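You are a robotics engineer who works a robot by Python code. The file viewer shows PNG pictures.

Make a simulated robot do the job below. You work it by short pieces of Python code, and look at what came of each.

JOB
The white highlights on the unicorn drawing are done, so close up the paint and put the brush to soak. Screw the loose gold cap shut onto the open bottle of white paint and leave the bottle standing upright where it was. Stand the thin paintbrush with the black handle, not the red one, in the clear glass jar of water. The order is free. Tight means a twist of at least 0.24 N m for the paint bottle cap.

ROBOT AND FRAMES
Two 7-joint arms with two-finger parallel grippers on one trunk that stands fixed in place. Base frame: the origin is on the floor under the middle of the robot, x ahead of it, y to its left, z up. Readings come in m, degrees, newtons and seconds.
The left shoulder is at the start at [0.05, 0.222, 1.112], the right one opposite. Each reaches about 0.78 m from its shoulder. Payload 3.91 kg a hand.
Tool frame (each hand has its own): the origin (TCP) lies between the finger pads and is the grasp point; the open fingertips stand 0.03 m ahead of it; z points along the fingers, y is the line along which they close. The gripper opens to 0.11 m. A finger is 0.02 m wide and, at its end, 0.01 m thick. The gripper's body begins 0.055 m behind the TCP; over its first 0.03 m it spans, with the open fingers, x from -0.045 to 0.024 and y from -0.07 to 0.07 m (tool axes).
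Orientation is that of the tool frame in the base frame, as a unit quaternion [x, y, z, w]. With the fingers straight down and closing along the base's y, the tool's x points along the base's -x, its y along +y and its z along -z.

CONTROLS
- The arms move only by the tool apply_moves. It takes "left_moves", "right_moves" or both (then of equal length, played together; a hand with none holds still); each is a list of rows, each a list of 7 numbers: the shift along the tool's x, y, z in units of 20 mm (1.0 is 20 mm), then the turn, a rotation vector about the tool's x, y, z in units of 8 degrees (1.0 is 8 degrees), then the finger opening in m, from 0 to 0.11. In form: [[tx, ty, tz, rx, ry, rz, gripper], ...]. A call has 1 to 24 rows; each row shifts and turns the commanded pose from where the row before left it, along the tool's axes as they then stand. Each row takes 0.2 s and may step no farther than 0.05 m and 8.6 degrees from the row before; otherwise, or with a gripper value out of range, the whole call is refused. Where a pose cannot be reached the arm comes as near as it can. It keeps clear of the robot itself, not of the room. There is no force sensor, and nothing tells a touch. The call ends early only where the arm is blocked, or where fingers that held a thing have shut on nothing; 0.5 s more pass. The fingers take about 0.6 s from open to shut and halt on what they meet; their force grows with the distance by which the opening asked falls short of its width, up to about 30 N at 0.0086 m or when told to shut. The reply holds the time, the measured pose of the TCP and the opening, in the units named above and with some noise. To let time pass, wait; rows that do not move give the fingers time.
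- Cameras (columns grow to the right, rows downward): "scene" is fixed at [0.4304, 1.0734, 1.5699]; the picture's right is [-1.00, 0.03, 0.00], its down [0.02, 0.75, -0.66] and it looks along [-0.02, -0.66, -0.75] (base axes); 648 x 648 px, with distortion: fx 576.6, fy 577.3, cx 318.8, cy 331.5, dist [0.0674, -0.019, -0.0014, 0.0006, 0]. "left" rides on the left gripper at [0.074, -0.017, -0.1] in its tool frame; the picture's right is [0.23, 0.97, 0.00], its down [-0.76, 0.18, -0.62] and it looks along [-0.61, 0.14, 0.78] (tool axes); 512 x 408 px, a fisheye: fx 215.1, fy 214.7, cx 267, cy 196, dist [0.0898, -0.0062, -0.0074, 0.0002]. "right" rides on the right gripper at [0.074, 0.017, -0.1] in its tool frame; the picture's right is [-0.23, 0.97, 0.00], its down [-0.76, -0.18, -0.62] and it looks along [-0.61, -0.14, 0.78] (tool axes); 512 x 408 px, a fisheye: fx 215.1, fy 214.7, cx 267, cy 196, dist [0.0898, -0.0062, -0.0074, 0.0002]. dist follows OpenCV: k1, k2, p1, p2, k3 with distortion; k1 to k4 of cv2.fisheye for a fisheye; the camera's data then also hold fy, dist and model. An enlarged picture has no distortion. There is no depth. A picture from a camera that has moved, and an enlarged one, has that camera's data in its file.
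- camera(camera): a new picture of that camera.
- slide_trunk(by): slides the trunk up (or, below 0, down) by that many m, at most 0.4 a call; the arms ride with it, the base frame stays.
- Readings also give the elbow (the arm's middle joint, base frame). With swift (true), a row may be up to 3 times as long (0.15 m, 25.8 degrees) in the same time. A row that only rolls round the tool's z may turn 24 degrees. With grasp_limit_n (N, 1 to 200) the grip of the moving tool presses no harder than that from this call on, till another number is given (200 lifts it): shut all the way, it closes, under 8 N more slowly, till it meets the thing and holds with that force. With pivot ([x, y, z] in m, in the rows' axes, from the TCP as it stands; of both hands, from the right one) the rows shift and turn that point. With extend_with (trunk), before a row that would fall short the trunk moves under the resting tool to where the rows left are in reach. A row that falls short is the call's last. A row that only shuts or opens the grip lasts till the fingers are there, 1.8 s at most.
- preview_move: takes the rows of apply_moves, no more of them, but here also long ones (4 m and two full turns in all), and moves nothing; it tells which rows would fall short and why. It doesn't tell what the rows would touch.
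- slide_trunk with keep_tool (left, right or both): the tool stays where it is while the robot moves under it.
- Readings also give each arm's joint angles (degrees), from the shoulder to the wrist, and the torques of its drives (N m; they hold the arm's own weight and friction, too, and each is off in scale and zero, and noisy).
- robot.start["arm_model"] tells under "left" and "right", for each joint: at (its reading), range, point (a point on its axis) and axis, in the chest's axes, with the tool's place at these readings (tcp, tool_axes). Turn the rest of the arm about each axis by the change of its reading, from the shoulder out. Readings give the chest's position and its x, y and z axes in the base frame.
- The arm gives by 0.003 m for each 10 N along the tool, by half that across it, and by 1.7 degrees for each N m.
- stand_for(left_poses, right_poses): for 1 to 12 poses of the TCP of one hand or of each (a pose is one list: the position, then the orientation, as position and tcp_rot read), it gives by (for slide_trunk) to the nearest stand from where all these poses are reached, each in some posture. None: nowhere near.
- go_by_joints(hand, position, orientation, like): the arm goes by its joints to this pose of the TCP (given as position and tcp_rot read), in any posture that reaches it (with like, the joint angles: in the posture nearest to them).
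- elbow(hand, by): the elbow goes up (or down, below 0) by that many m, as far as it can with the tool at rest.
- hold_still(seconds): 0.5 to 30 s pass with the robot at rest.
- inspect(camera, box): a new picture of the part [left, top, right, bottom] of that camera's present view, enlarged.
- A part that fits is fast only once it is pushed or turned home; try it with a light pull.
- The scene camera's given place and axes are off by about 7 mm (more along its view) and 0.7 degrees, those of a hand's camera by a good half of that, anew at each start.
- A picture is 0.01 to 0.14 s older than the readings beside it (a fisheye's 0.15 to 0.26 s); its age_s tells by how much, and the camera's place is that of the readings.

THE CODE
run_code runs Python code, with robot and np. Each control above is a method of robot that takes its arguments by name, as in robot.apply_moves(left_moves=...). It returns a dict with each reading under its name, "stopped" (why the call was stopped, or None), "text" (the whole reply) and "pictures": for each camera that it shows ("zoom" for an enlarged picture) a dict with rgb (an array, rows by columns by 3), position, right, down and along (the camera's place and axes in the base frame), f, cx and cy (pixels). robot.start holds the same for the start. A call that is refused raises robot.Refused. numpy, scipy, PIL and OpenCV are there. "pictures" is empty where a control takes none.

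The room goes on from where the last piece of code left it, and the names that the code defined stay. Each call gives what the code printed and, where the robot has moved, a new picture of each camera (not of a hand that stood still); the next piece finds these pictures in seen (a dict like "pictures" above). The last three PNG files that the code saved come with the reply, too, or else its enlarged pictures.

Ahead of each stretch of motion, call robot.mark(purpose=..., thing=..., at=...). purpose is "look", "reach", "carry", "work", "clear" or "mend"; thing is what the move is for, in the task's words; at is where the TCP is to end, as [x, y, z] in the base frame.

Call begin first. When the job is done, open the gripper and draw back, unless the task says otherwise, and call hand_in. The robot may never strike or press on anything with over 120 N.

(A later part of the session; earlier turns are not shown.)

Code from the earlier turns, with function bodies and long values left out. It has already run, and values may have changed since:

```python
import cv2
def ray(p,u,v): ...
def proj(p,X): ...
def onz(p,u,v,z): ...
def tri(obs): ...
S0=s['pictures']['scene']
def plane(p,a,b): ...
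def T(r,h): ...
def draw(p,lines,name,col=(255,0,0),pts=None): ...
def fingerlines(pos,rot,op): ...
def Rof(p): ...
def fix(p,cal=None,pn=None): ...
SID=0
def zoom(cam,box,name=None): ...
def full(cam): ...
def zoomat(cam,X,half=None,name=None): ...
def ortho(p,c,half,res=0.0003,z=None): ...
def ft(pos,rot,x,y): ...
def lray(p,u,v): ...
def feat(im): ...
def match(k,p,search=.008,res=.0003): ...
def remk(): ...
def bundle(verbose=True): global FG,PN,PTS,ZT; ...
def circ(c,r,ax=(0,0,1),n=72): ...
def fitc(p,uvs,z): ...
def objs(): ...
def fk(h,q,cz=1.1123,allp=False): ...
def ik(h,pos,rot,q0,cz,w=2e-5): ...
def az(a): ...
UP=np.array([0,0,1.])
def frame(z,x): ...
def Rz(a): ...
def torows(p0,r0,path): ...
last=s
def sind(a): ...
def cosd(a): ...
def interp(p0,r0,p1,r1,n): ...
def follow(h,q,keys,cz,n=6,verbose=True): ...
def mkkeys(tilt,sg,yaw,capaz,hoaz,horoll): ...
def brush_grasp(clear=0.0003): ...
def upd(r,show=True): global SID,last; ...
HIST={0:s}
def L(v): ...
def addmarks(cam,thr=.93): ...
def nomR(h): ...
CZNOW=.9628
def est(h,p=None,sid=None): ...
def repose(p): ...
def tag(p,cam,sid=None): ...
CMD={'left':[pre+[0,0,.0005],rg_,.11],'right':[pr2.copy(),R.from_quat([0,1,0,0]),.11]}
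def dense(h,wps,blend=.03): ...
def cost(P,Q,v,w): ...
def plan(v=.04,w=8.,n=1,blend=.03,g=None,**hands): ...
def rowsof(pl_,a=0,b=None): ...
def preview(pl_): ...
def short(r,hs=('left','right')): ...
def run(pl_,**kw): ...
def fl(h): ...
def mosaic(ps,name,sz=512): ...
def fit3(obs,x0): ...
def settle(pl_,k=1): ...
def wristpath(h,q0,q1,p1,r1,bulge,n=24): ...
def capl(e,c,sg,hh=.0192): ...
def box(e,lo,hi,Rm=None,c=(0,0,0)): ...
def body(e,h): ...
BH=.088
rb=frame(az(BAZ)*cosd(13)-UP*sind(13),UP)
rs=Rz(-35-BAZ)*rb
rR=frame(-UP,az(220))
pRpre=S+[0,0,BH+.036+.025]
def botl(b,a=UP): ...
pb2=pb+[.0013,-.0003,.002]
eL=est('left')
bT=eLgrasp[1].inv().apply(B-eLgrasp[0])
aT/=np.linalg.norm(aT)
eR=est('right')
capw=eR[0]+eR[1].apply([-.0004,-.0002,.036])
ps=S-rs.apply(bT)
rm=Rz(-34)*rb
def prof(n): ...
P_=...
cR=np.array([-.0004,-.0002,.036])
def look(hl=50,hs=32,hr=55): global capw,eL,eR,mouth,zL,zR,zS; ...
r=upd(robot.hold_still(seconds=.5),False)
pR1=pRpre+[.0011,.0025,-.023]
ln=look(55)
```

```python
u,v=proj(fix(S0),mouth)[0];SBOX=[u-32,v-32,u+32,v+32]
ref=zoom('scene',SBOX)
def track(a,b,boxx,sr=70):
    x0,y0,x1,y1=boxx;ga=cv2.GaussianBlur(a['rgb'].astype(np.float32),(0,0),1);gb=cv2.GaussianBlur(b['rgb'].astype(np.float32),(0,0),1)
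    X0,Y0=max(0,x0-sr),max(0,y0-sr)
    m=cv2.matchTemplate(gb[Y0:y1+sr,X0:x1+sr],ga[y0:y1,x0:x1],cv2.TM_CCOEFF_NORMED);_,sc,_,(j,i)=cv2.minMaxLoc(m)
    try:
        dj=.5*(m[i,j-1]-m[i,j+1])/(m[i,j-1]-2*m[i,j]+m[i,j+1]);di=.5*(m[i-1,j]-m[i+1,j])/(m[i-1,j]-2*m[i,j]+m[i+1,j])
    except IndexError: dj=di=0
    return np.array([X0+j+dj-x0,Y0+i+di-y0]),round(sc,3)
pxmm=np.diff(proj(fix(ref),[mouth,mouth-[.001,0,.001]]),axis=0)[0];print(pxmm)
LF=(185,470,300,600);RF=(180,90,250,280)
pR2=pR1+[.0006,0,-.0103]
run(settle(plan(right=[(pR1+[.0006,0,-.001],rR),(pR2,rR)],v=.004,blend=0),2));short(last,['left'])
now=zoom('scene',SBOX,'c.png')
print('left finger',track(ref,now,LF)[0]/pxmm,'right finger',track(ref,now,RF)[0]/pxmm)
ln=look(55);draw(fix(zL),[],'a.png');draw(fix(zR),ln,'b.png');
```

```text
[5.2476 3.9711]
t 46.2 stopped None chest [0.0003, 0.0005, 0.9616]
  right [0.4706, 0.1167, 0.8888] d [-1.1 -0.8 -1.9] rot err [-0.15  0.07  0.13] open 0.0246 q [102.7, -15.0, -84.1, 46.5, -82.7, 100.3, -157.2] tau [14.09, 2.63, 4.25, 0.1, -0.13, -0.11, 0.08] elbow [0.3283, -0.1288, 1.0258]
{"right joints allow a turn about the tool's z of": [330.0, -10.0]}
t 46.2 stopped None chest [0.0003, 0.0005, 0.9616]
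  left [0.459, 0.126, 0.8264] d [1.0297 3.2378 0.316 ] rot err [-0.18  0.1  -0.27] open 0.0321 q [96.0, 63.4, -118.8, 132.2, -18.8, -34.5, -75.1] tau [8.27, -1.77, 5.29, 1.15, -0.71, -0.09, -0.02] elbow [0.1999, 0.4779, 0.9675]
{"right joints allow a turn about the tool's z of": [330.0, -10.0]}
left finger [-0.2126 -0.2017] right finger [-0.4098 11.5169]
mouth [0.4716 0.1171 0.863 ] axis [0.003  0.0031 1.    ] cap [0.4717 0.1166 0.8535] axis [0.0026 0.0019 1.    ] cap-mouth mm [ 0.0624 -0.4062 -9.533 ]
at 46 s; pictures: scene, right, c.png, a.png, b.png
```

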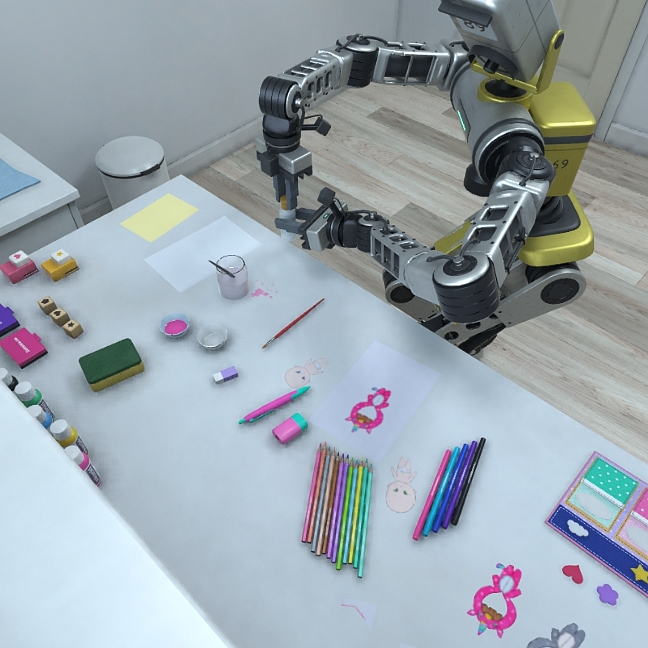

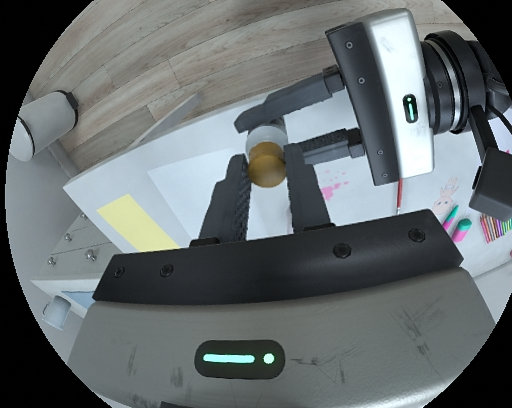

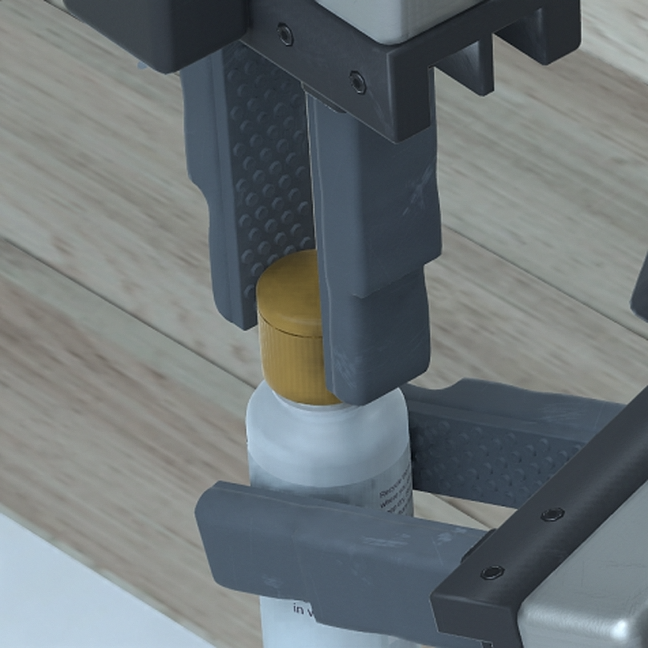

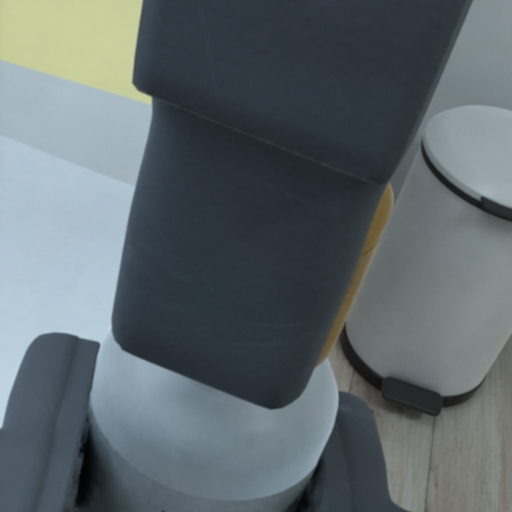

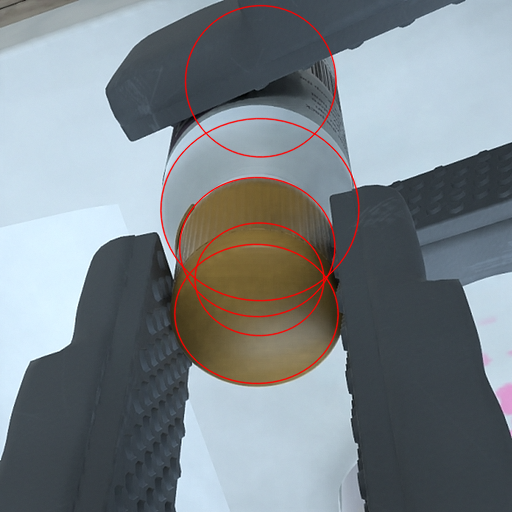

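```python
TAU0={'left':np.mean([HIST[i]['left_joint torques'] for i in range(SID-3,SID)],0),'right':np.mean([HIST[i]['right_joint torques'] for i in range(SID-6,SID)],0)}
print(TAU0,np.std([HIST[i]['right_joint torques'] for i in range(SID-6,SID)],0))
def wrench(h,r=None):
    r=r or last
    p,M,P,A=fk(h,r[h+'_joint angles'],CZNOW,True)
    Jt=np.hstack([np.cross(A,mouth-P),A[:,2:3]])
    sg=np.array([.3,.3,.25,.25,.05,.05,.04])
    dt=np.array(r[h+'_joint torques'])-TAU0[h]
    return np.linalg.lstsq(Jt/sg[:,None],dt/sg,rcond=None)[0].round(2)
def report(name='c.png'):
    now=zoom('scene',SBOX,name)
    print('wrench by right',wrench('right'),'by left',wrench('left'),'tau7',last['right_joint torques'][6]-TAU0['right'][6])
    print('left finger',track(ref,now,LF)[0]/pxmm);return now
report()
pR3=pR2+[-.0002,-.0003,-.0025]
run({'right':[(pR2+(pR3-pR2)*.5,rR,0.),(pR3,rR,0.),(pR3,rR,0.)]});short(last,['left'])
now=report();print('right finger',track(ref,now,RF)[0]/pxmm)
ln=look(55);draw(fix(zR),ln,'b.png');
```

```text
{'left': array([ 8.7633, -0.7833,  5.6733,  0.8   , -0.6633, -0.2167, -0.02  ]), 'right': array([13.9067,  3.83  ,  3.9067,  0.0833, -0.0717,  0.0083,  0.0817])} [0.2022 0.2354 0.1876 0.2456 0.0134 0.0261 0.0467]
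wrench by right [0.27 0.63 0.26 0.01] by left [-0.18 -2.62 -0.51  0.32] tau7 -0.0016666666666666635
left finger [-0.2118 -0.201 ]
t 46.9 stopped None chest [0.0004, 0.0004, 0.9616]
  right [0.4716, 0.1154, 0.8873] d [ 0.1 -1.8 -0.9] rot err [ 0.07  0.15 -0.01] open 0.0246 q [102.5, -14.6, -84.2, 47.2, -82.7, 100.1, -156.9] tau [12.72, 3.77, 3.42, 0.39, -0.26, 0.08, 0.06] elbow [0.3269, -0.1272, 1.0246]
{"right joints allow a turn about the tool's z of": [330.0, -10.0]}
t 46.9 stopped None chest [0.0004, 0.0004, 0.9616]
  left [0.459, 0.1251, 0.8256] d [ 1.0297  2.3378 -0.484 ] rot err [ 0.06  0.26 -0.1 ] open 0.0321 q [95.9, 63.2, -118.9, 132.1, -18.8, -34.6, -75.2] tau [10.5, -1.19, 6.38, 0.74, -0.75, -0.45, -0.04] elbow [0.1969, 0.4806, 0.9682]
{"right joints allow a turn about the tool's z of": [330.0, -10.0]}
wrench by right [ 0.52 -0.56 -2.72  0.03] by left [ 1.82 -2.12  1.67  0.28] tau7 -0.021666666666666667
left finger [0.3372 0.6876]
right finger [ 0.0089 12.3648]
mouth [0.4716 0.1167 0.8617] axis [0.0052 0.0005 1.    ] cap [0.4716 0.1159 0.8514] axis [ 0.0032 -0.0021  1.    ] cap-mouth mm [  0.0656  -0.8335 -10.2674]
at 47 s; pictures: scene, c.png, b.png
```

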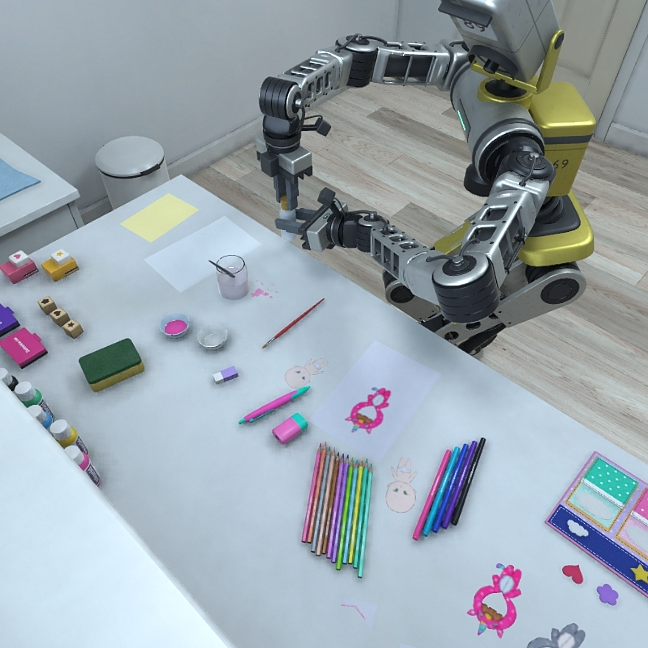

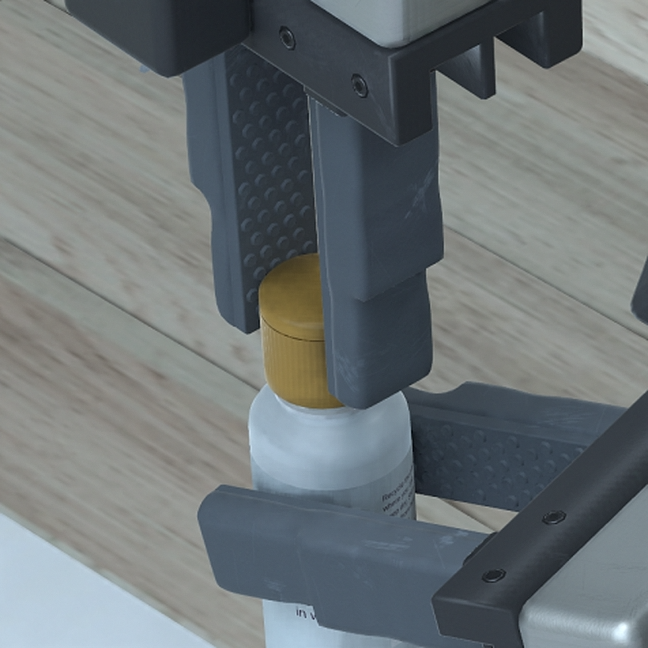

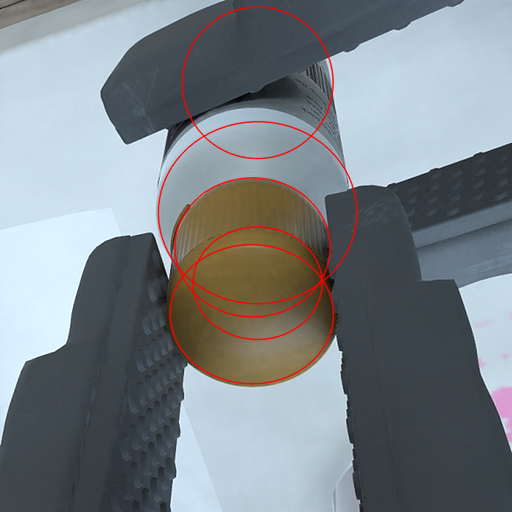

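```python
TURN=0
uR,vR=proj(fix(full('right')),eR[0]+eR[1].apply([0,0,.03]))[0];RBOX=[uR-45,vR-45,uR+45,vR+45]
uL,vL=proj(fix(full('left')),mouth-[0,0,.025])[0];LBOX=[uL-80,vL-80,uL+80,vL+80]
zRs=[zoom('right',RBOX)];zLs=[zoom('left',LBOX)]
def turn(deg,step=20,pitch=.003,**kw):
    global TURN
    n=int(np.ceil(abs(deg)/step));p,r0,g=CMD['right'];path=[]
    for i in range(1,n+1):
        a=deg*i/n;path.append((p-UP*pitch*a/360,r0*Rz(a),g))
    run(settle({'right':path}),**kw);TURN+=deg;print('TURN',TURN);short(last,['left'])
    report()
    zRs.append(zoom('right',RBOX));zLs.append(zoom('left',LBOX))
    mosaic(zRs[-2:],'a.png');mosaic(zLs[-2:],'b.png')
print(robot.preview_move(right_moves=[[0,0,.0083,0,0,2.5,0]]*16)['text'])
robot.mark(purpose='work',thing='gold cap',at=L(pR3-[0,0,.003]))
turn(240)
ln=look(55)
```

```text
every row is in reach
t 50.0 stopped None chest [0.0003, 0.0005, 0.9616]
  right [0.4718, 0.1161, 0.8871] d [ 0.3 -1.1  0.9] rot err [-0.09  0.13 -0.04] open 0.0246 q [106.5, -14.9, -92.6, 46.6, -73.6, 96.1, 82.0] tau [11.99, 2.8, 3.17, -0.22, -0.02, -0.16, 0.12] elbow [0.3195, -0.1284, 1.0411]
{"right joints allow a turn about the tool's z of": [90.0, -250.0]}
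TURN 240
t 50.0 stopped None chest [0.0003, 0.0005, 0.9616]
  left [0.459, 0.1254, 0.825] d [ 1.0297  2.6378 -1.084 ] rot err [0.07 0.26 0.05] open 0.0321 q [96.1, 63.3, -119.0, 132.2, -18.7, -34.5, -75.3] tau [10.38, -2.02, 7.45, 1.15, -1.13, -0.21, 0.02] elbow [0.1978, 0.4784, 0.9688]
{"right joints allow a turn about the tool's z of": [90.0, -250.0]}
wrench by right [ 0.17  0.85 -4.37 -0.05] by left [ 2.14 -4.34  3.39  0.29] tau7 0.03833333333333333
left finger [0.0115 0.3646]
mouth [0.4719 0.1167 0.8618] axis [ 0.005  -0.0001  1.    ] cap [0.4712 0.1165 0.8506] axis [0.0017 0.0018 1.    ] cap-mouth mm [ -0.6517  -0.2107 -11.1757]
at 50 s; pictures: scene, right, c.png, a.png, b.png
```

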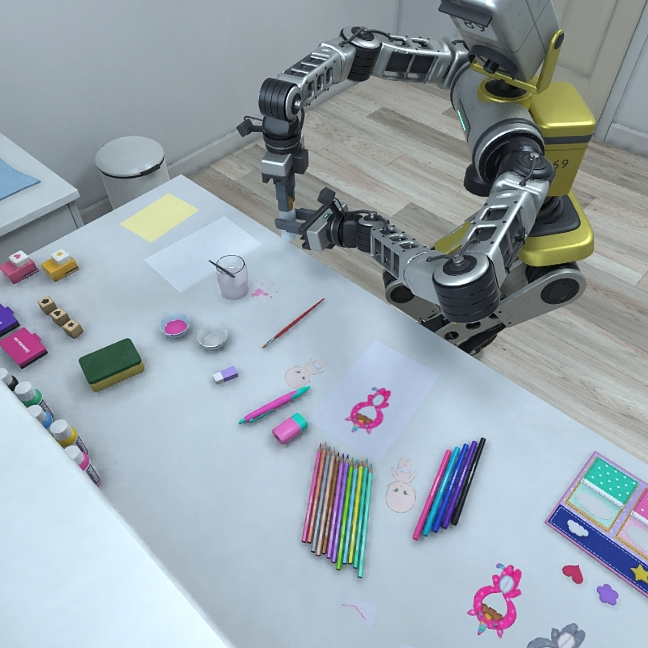

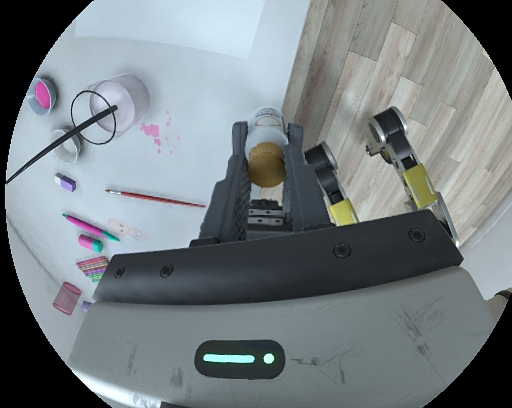

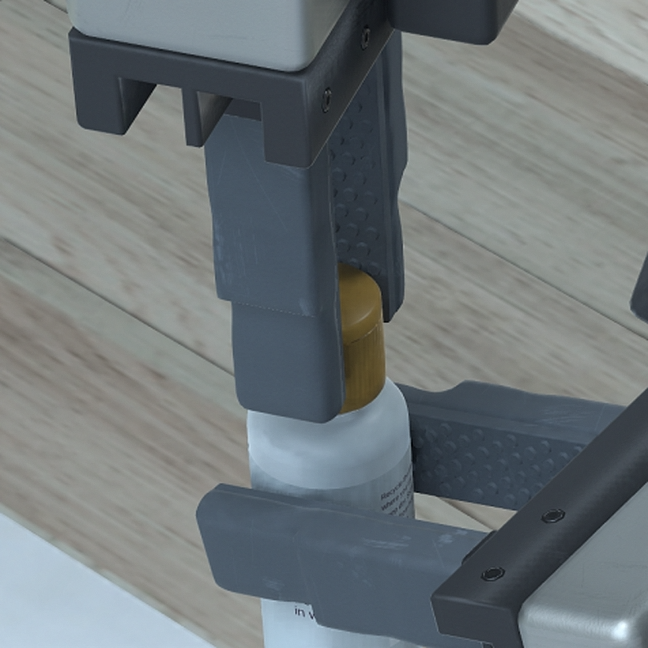

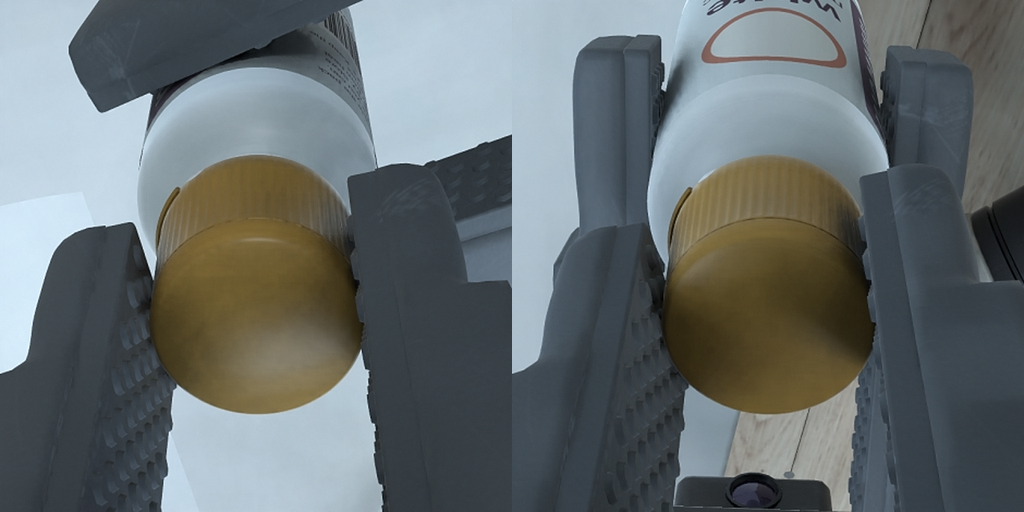

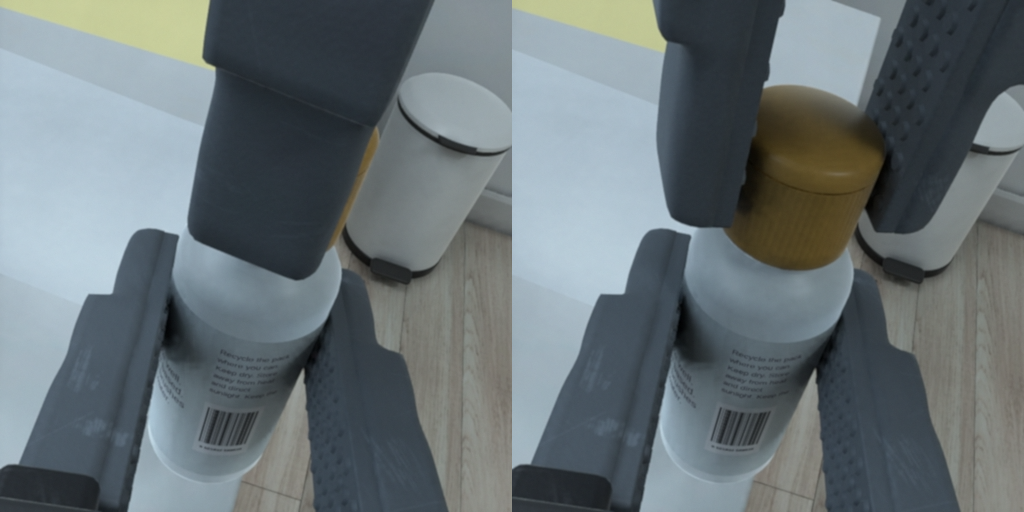

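```python
turn(45,step=15,pitch=.002)
if last['right_joint torques'][6]-TAU0['right'][6]<.2:
    turn(38,step=13,pitch=.002)
ln=look(55)
```

```text
t 51.1 stopped None chest [0.0003, 0.0005, 0.9616]
  right [0.4715, 0.1165, 0.8862] d [ 0.   -0.7   0.25] rot err [0.12 0.19 0.16] open 0.0246 q [107.7, -14.4, -95.0, 47.6, -70.9, 94.7, 126.9] tau [12.58, 3.92, 3.09, -1.02, -0.05, 0.06, 0.14] elbow [0.32, -0.1304, 1.0485]
{"right joints allow a turn about the tool's z of": [50.0, -300.0]}
TURN 285
t 51.1 stopped None chest [0.0003, 0.0005, 0.9616]
  left [0.458, 0.1252, 0.8262] d [0.0297 2.4378 0.116 ] rot err [ 0.1   0.17 -0.22] open 0.0321 q [96.1, 63.2, -119.0, 132.2, -18.7, -34.5, -75.4] tau [10.63, -0.91, 6.72, 0.36, -0.72, -0.56, 0.01] elbow [0.1978, 0.4784, 0.9688]
{"right joints allow a turn about the tool's z of": [50.0, -300.0]}
wrench by right [ 0.06 -0.29 -2.5  -0.09] by left [ 2.89 -1.92  1.82  0.26] tau7 0.05833333333333335
left finger [ 0.4263 -0.3638]
t 52.5 stopped None chest [0.0004, 0.0006, 0.9616]
  right [0.4709, 0.1153, 0.8853] d [-0.6    -1.9    -0.4389] rot err [ 0.   -0.   -0.32] open 0.0246 q [108.8, -14.7, -97.5, 47.2, -68.3, 93.5, 164.6] tau [11.51, 3.21, 2.82, -0.58, -0.12, -0.05, 0.09] elbow [0.3205, -0.1242, 1.0502]
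{"right joints allow a turn about the tool's z of": [10.0, -330.0]}
TURN 323
t 52.5 stopped None chest [0.0004, 0.0006, 0.9616]
  left [0.4585, 0.1256, 0.8258] d [ 0.5297  2.8378 -0.284 ] rot err [0.03 0.1  0.04] open 0.0321 q [96.0, 63.2, -118.9, 132.1, -18.7, -34.6, -75.3] tau [11.36, -1.63, 7.45, 1.1, -1.05, -0.3, -0.03] elbow [0.1978, 0.4784, 0.9688]
{"right joints allow a turn about the tool's z of": [10.0, -330.0]}
wrench by right [ 0.48  0.14 -5.05 -0.03] by left [ 2.35 -3.36  3.65  0.19] tau7 0.008333333333333331
left finger [0.2126 0.3916]
mouth [0.4716 0.1164 0.8623] axis [0.0037 0.0006 1.    ] cap [0.4718 0.1165 0.8493] axis [0.0024 0.0002 1.    ] cap-mouth mm [  0.211    0.1082 -12.9917]
at 52 s; pictures: scene, right, c.png, a.png, b.png
```

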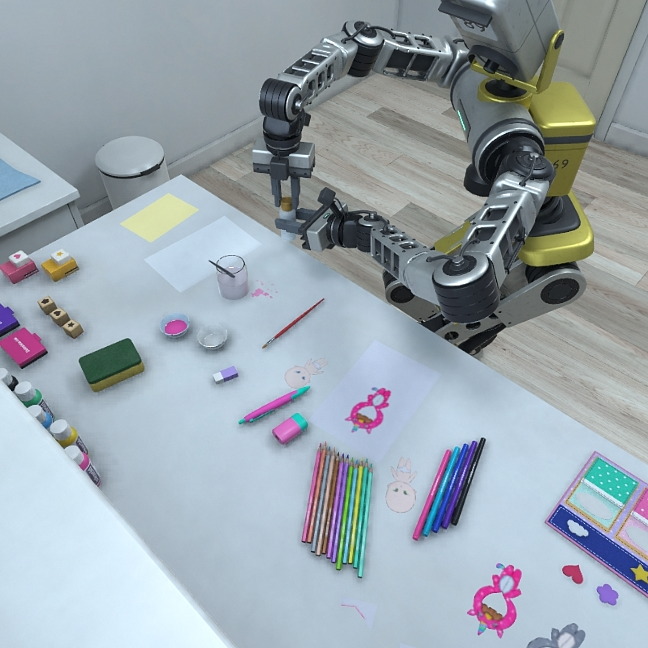

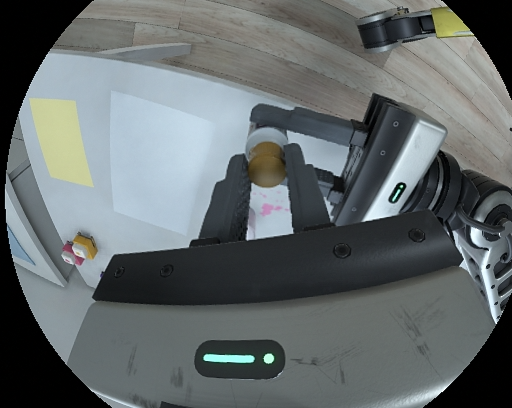

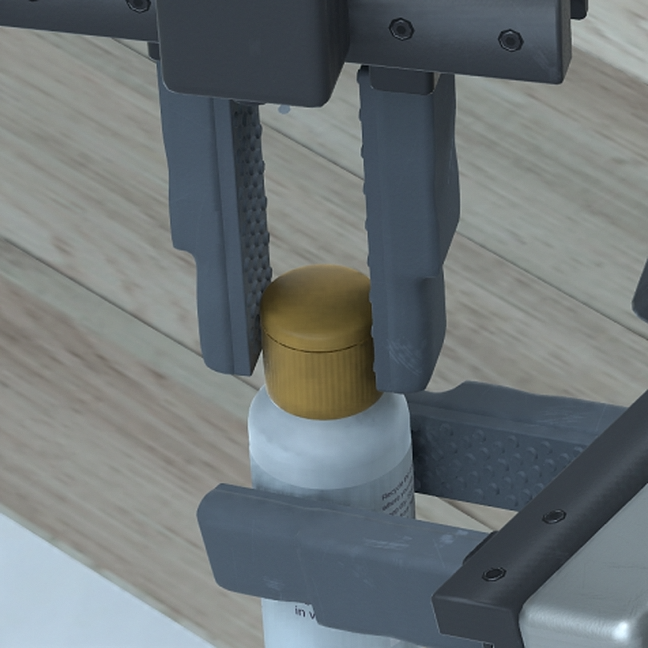

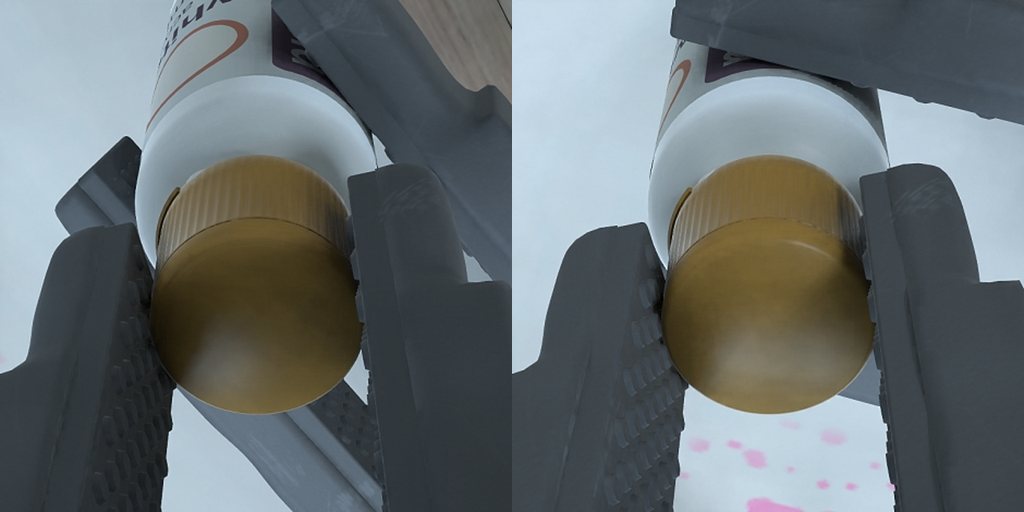

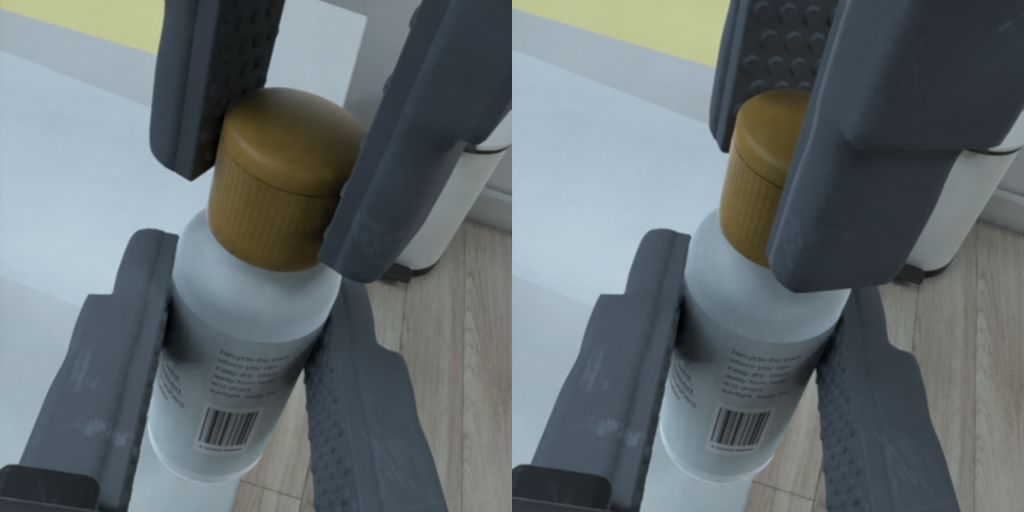

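```python
p,r0,g=CMD['right']
p2=p+[0,0,-.0005]
path=[(p,r0,.04)]+[(p+(p2-p)*i/11,r0*Rz(-250*i/11),.04) for i in range(1,12)]
robot.mark(purpose='work',thing='gold cap',at=L(p2))
run(settle({'right':path},1));short(last,['left'])
report();ln=look(55)
zLs.append(zoom('left',LBOX));zRs.append(zoom('right',RBOX));mosaic(zRs[-2:],'a.png');mosaic(zLs[-2:],'b.png')
```

```text
t 55.9 stopped None chest [0.0003, 0.0005, 0.9616]
  right [0.4702, 0.1158, 0.8839] d [-1.3    -1.4    -1.3389] rot err [-0.03 -0.11  0.23] open 0.0403 q [102.9, -14.4, -85.8, 48.0, -81.4, 99.0, -83.9] tau [13.7, 3.5, 4.64, -0.11, -0.06, 0.06, 0.04] elbow [0.3258, -0.1254, 1.0262]
{"right joints allow a turn about the tool's z of": [260.0, -80.0]}
t 55.9 stopped None chest [0.0003, 0.0005, 0.9616]
  left [0.4583, 0.1254, 0.8266] d [0.3297 2.6378 0.516 ] rot err [-0.05  0.22 -0.2 ] open 0.0321 q [96.2, 63.3, -118.9, 132.2, -18.5, -34.6, -75.3] tau [8.99, -1.01, 5.65, 0.84, -0.63, -0.25, -0.02] elbow [0.1978, 0.4784, 0.9688]
{"right joints allow a turn about the tool's z of": [260.0, -80.0]}
wrench by right [-0.22 -0.06  0.56  0.04] by left [ 0.36 -0.99 -0.08  0.16] tau7 -0.041666666666666664
left finger [ 0.0458 -0.5187]
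mouth [0.4714 0.1164 0.8633] axis [0.0049 0.0017 1.    ] cap [0.4708 0.1158 0.8483] axis [-0.0008  0.0001  1.    ] cap-mouth mm [ -0.5897  -0.6057 -14.9186]
at 56 s; pictures: scene, right, c.png, a.png, b.png
```

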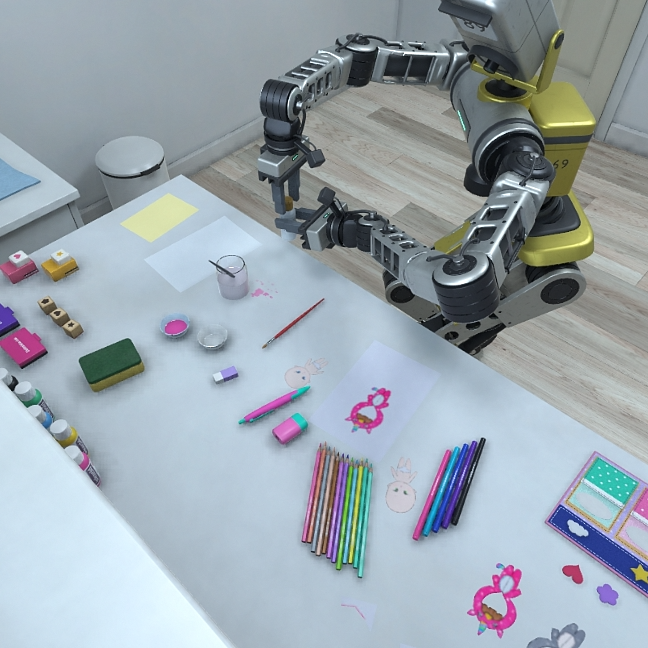

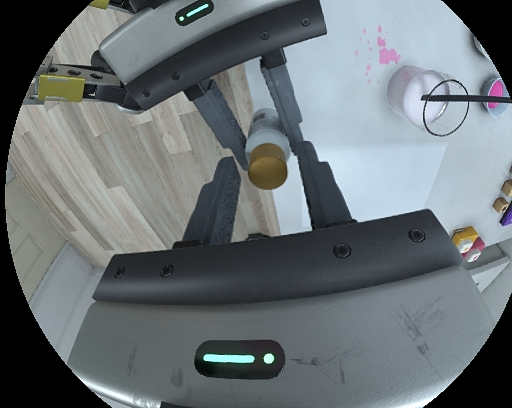

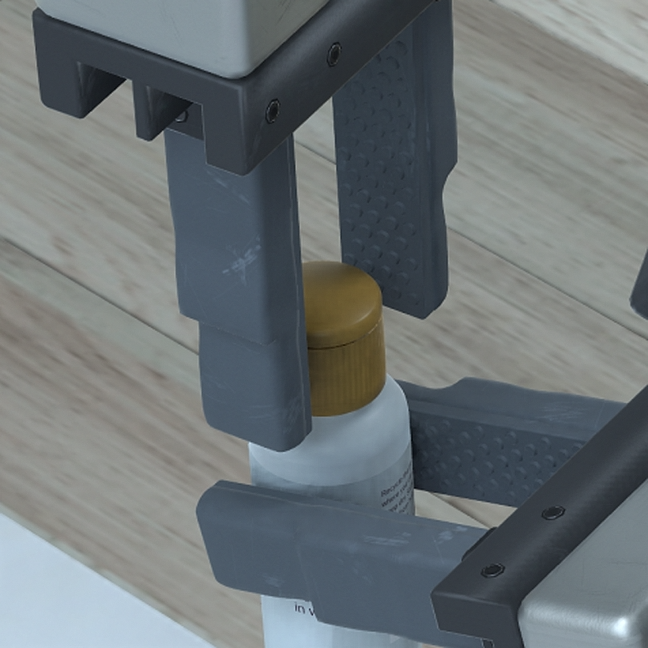

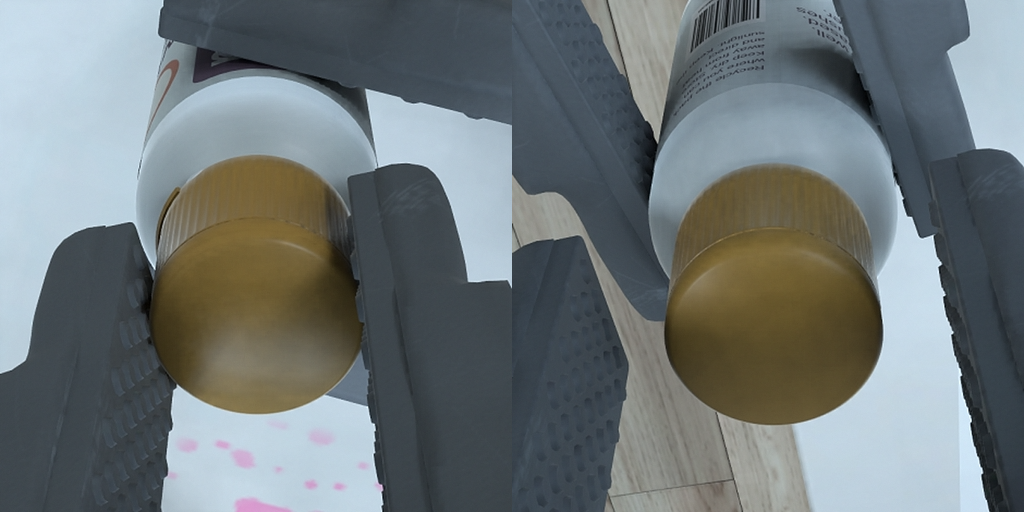

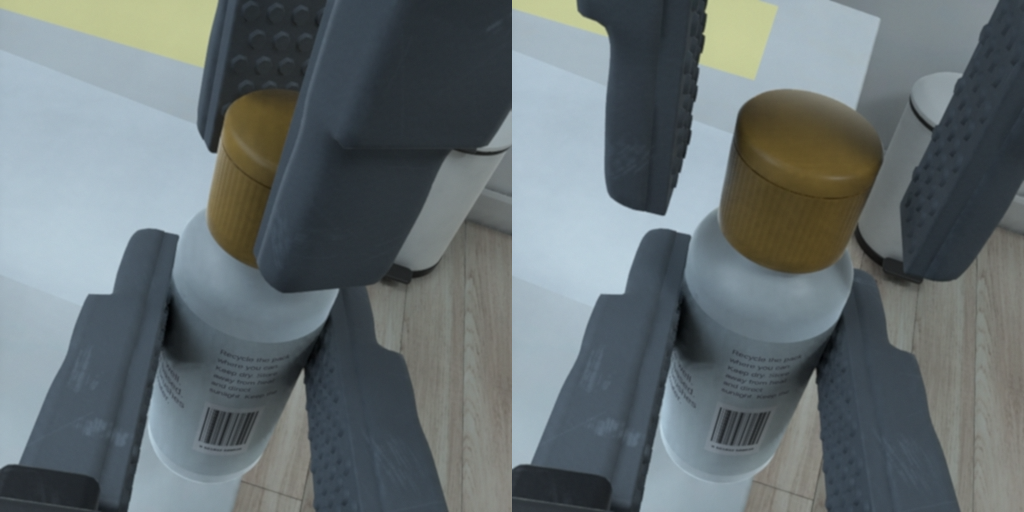

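```python
p,r0,g=CMD['right']
run({'right':[(p+[.0004,.0003,0],r0,0.)]},grasp_limit_n=22)
zLs.append(zoom('left',LBOX));zRs.append(zoom('right',RBOX))
for i in range(4):
    turn(42,step=14,pitch=.003)
    if last['right_joint torques'][6]-TAU0['right'][6]>.14: break
ln=look(55)
```

```text
t 57.4 stopped None chest [0.0003, 0.0005, 0.9616]
  right [0.4706, 0.1158, 0.8838] d [-1.3    -1.7    -1.4389] rot err [ 0.08 -0.14  0.23] open 0.0242 q [102.8, -14.4, -85.8, 47.8, -81.4, 98.9, -84.0] tau [14.1, 3.17, 4.15, 0.3, -0.06, 0.1, 0.07] elbow [0.3258, -0.1254, 1.0262]
{"right joints allow a turn about the tool's z of": [260.0, -80.0]}
t 58.4 stopped None chest [0.0003, 0.0005, 0.9616]
  right [0.4701, 0.1166, 0.884] d [-1.8    -0.9    -0.8889] rot err [-0.02  0.16  0.21] open 0.0242 q [103.4, -14.6, -87.1, 47.3, -80.0, 98.5, -42.1] tau [14.57, 2.9, 3.93, -0.24, 0.0, 0.08, 0.12] elbow [0.3249, -0.126, 1.0277]
{"right joints allow a turn about the tool's z of": [220.0, -130.0]}
TURN 365
t 58.4 stopped None chest [0.0003, 0.0005, 0.9616]
  left [0.4582, 0.1254, 0.8265] d [0.2297 2.6378 0.416 ] rot err [ 0.02  0.2  -0.29] open 0.0321 q [96.2, 63.2, -119.0, 132.2, -18.5, -34.5, -75.4] tau [9.16, -0.45, 5.71, 0.55, -0.63, -0.34, 0.04] elbow [0.1978, 0.4784, 0.9688]
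{"right joints allow a turn about the tool's z of": [220.0, -130.0]}
wrench by right [-0.54 -0.    1.04 -0.04] by left [0.33 0.58 0.21 0.01] tau7 0.03833333333333333
left finger [ 0.0956 -0.4688]
t 59.4 stopped None chest [0.0003, 0.0005, 0.9616]
  right [0.4705, 0.1166, 0.8836] d [-1.4    -0.9    -0.9389] rot err [-0.02  0.26 -0.07] open 0.0242 q [104.1, -14.7, -88.5, 47.0, -78.3, 97.8, -0.3] tau [14.59, 3.01, 4.11, -0.27, -0.04, -0.02, 0.12] elbow [0.3241, -0.1266, 1.0269]
{"right joints allow a turn about the tool's z of": [170.0, -170.0]}
TURN 407
t 59.4 stopped None chest [0.0003, 0.0005, 0.9616]
  left [0.4582, 0.1254, 0.8266] d [0.2297 2.6378 0.516 ] rot err [ 0.02  0.2  -0.29] open 0.0321 q [96.2, 63.3, -119.0, 132.2, -18.5, -34.5, -75.4] tau [9.03, -0.75, 5.62, 0.53, -0.6, -0.33, 0.03] elbow [0.1978, 0.4784, 0.9688]
{"right joints allow a turn about the tool's z of": [170.0, -170.0]}
wrench by right [-0.16  0.33  1.22 -0.04] by left [ 0.83 -0.43 -0.14  0.11] tau7 0.03833333333333333
left finger [ 0.0805 -0.5363]
t 60.4 stopped None chest [0.0003, 0.0005, 0.9616]
  right [0.47, 0.1167, 0.8835] d [-1.9    -0.8    -0.6889] rot err [-0.11 -0.02  0.2 ] open 0.0242 q [104.9, -14.5, -90.2, 47.6, -76.7, 96.8, 41.8] tau [14.15, 2.58, 4.31, 0.01, 0.25, -0.13, 0.05] elbow [0.3208, -0.1282, 1.0341]
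{"right joints allow a turn about the tool's z of": [130.0, -210.0]}
TURN 449
t 60.4 stopped None chest [0.0003, 0.0005, 0.9616]
  left [0.4582, 0.1249, 0.8254] d [ 0.2297  2.1378 -0.684 ] rot err [ 0.05 -0.07 -0.05] open 0.0321 q [95.9, 63.4, -118.8, 132.3, -19.1, -34.6, -75.2] tau [9.15, -0.93, 5.8, 0.84, -0.49, -0.18, 0.02] elbow [0.1996, 0.4816, 0.9658]
{"right joints allow a turn about the tool's z of": [130.0, -210.0]}
wrench by right [-1.04  1.32  0.64  0.03] by left [ 1.11 -1.76 -0.72  0.2 ] tau7 -0.03166666666666666
left finger [ 0.4253 -0.7638]
t 61.3 stopped None chest [0.0004, 0.0005, 0.9616]
  right [0.4709, 0.1157, 0.8831] d [-1.     -1.8    -0.7389] rot err [0.06 0.34 0.02] open 0.0242 q [105.7, -14.6, -92.0, 47.2, -74.5, 96.1, 83.3] tau [14.09, 2.91, 4.34, -0.43, 0.06, -0.04, 0.08] elbow [0.3238, -0.1272, 1.0383]
{"right joints allow a turn about the tool's z of": [90.0, -250.0]}
TURN 491
t 61.3 stopped None chest [0.0004, 0.0005, 0.9616]
  left [0.4585, 0.1247, 0.8253] d [ 0.5297  1.9378 -0.784 ] rot err [ 0.01  0.11 -0.11] open 0.0321 q [96.1, 63.3, -118.9, 132.2, -18.6, -34.5, -75.3] tau [9.28, -1.56, 5.44, 0.48, -0.56, -0.22, 0.0] elbow [0.1983, 0.4785, 0.9669]
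{"right joints allow a turn about the tool's z of": [90.0, -250.0]}
wrench by right [-0.46  0.61  0.76 -0.  ] by left [ 2.67 -2.96 -0.78  0.22] tau7 -0.0016666666666666635
left finger [ 0.2153 -0.676 ]
mouth [0.4711 0.1165 0.8623] axis [0.0031 0.0015 1.    ] cap [0.4707 0.1166 0.8467] axis [0.005  0.0005 1.    ] cap-mouth mm [ -0.4137   0.0443 -15.646 ]
at 61 s; pictures: scene, right, c.png, a.png, b.png
```

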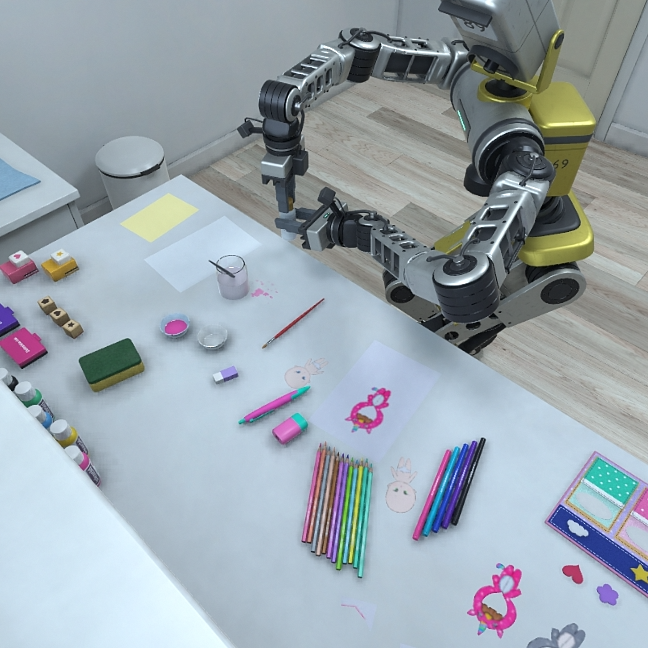

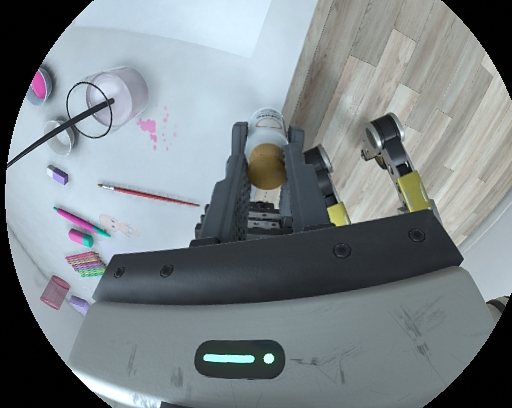

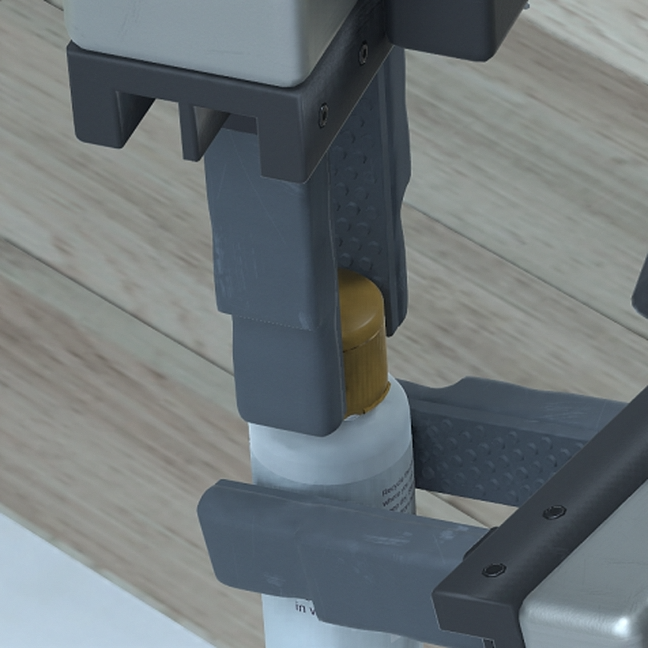

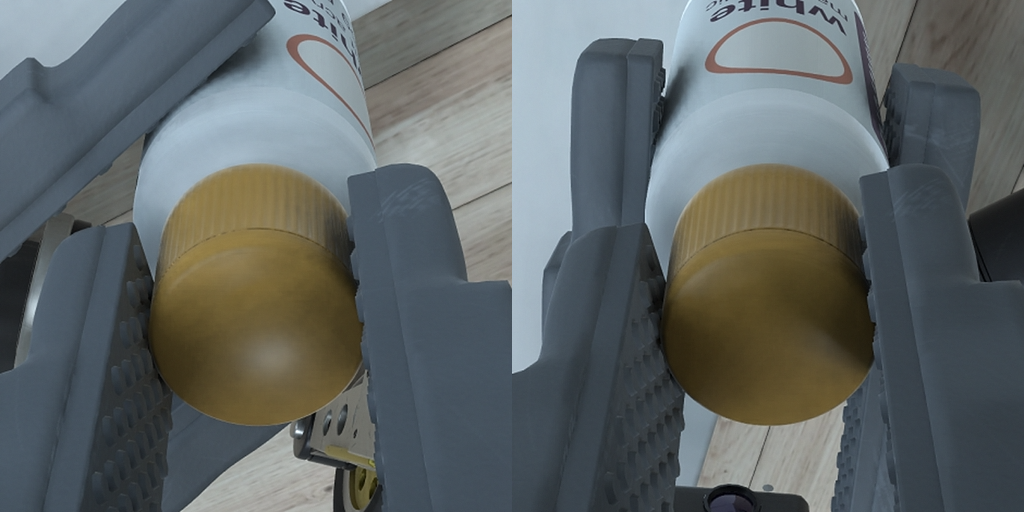

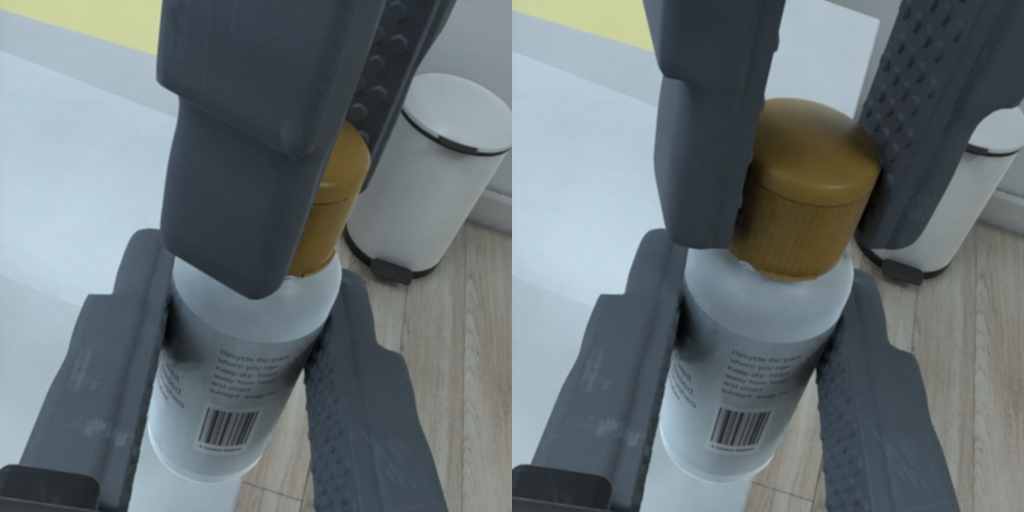

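```python
for i in range(2):
    turn(42,step=14,pitch=.0035)
    if last['right_joint torques'][6]-TAU0['right'][6]>.14: break
ln=look(55)
```

```text
t 62.4 stopped None chest [0.0004, 0.0005, 0.9616]
  right [0.4705, 0.1155, 0.8826] d [-1.4    -2.     -0.8306] rot err [0.06 0.1  0.23] open 0.0246 q [106.8, -14.4, -94.2, 47.7, -72.2, 94.8, 125.0] tau [14.44, 4.34, 4.4, -0.58, 0.11, -0.15, 0.33] elbow [0.3243, -0.1292, 1.0445]
{"right joints allow a turn about the tool's z of": [50.0, -290.0]}
TURN 533
t 62.4 stopped None chest [0.0004, 0.0005, 0.9616]
  left [0.4585, 0.1245, 0.8252] d [ 0.5297  1.7378 -0.884 ] rot err [-0.02  0.14 -0.47] open 0.0321 q [96.1, 63.3, -118.9, 132.2, -18.7, -34.4, -75.2] tau [8.55, -0.73, 5.73, 0.92, -0.67, -0.45, 0.06] elbow [0.2012, 0.4804, 0.9674]
{"right joints allow a turn about the tool's z of": [50.0, -290.0]}
wrench by right [-0.31  0.94  1.84 -0.26] by left [-1.23 -0.49  0.47  0.44] tau7 0.24833333333333335
left finger [ 0.0553 -0.6189]
mouth [0.471  0.1162 0.8623] axis [0.0034 0.002  1.    ] cap [0.4709 0.1164 0.8461] axis [0.0018 0.0007 1.    ] cap-mouth mm [ -0.0465   0.2113 -16.1781]
at 62 s; pictures: scene, right, c.png, a.png, b.png
```

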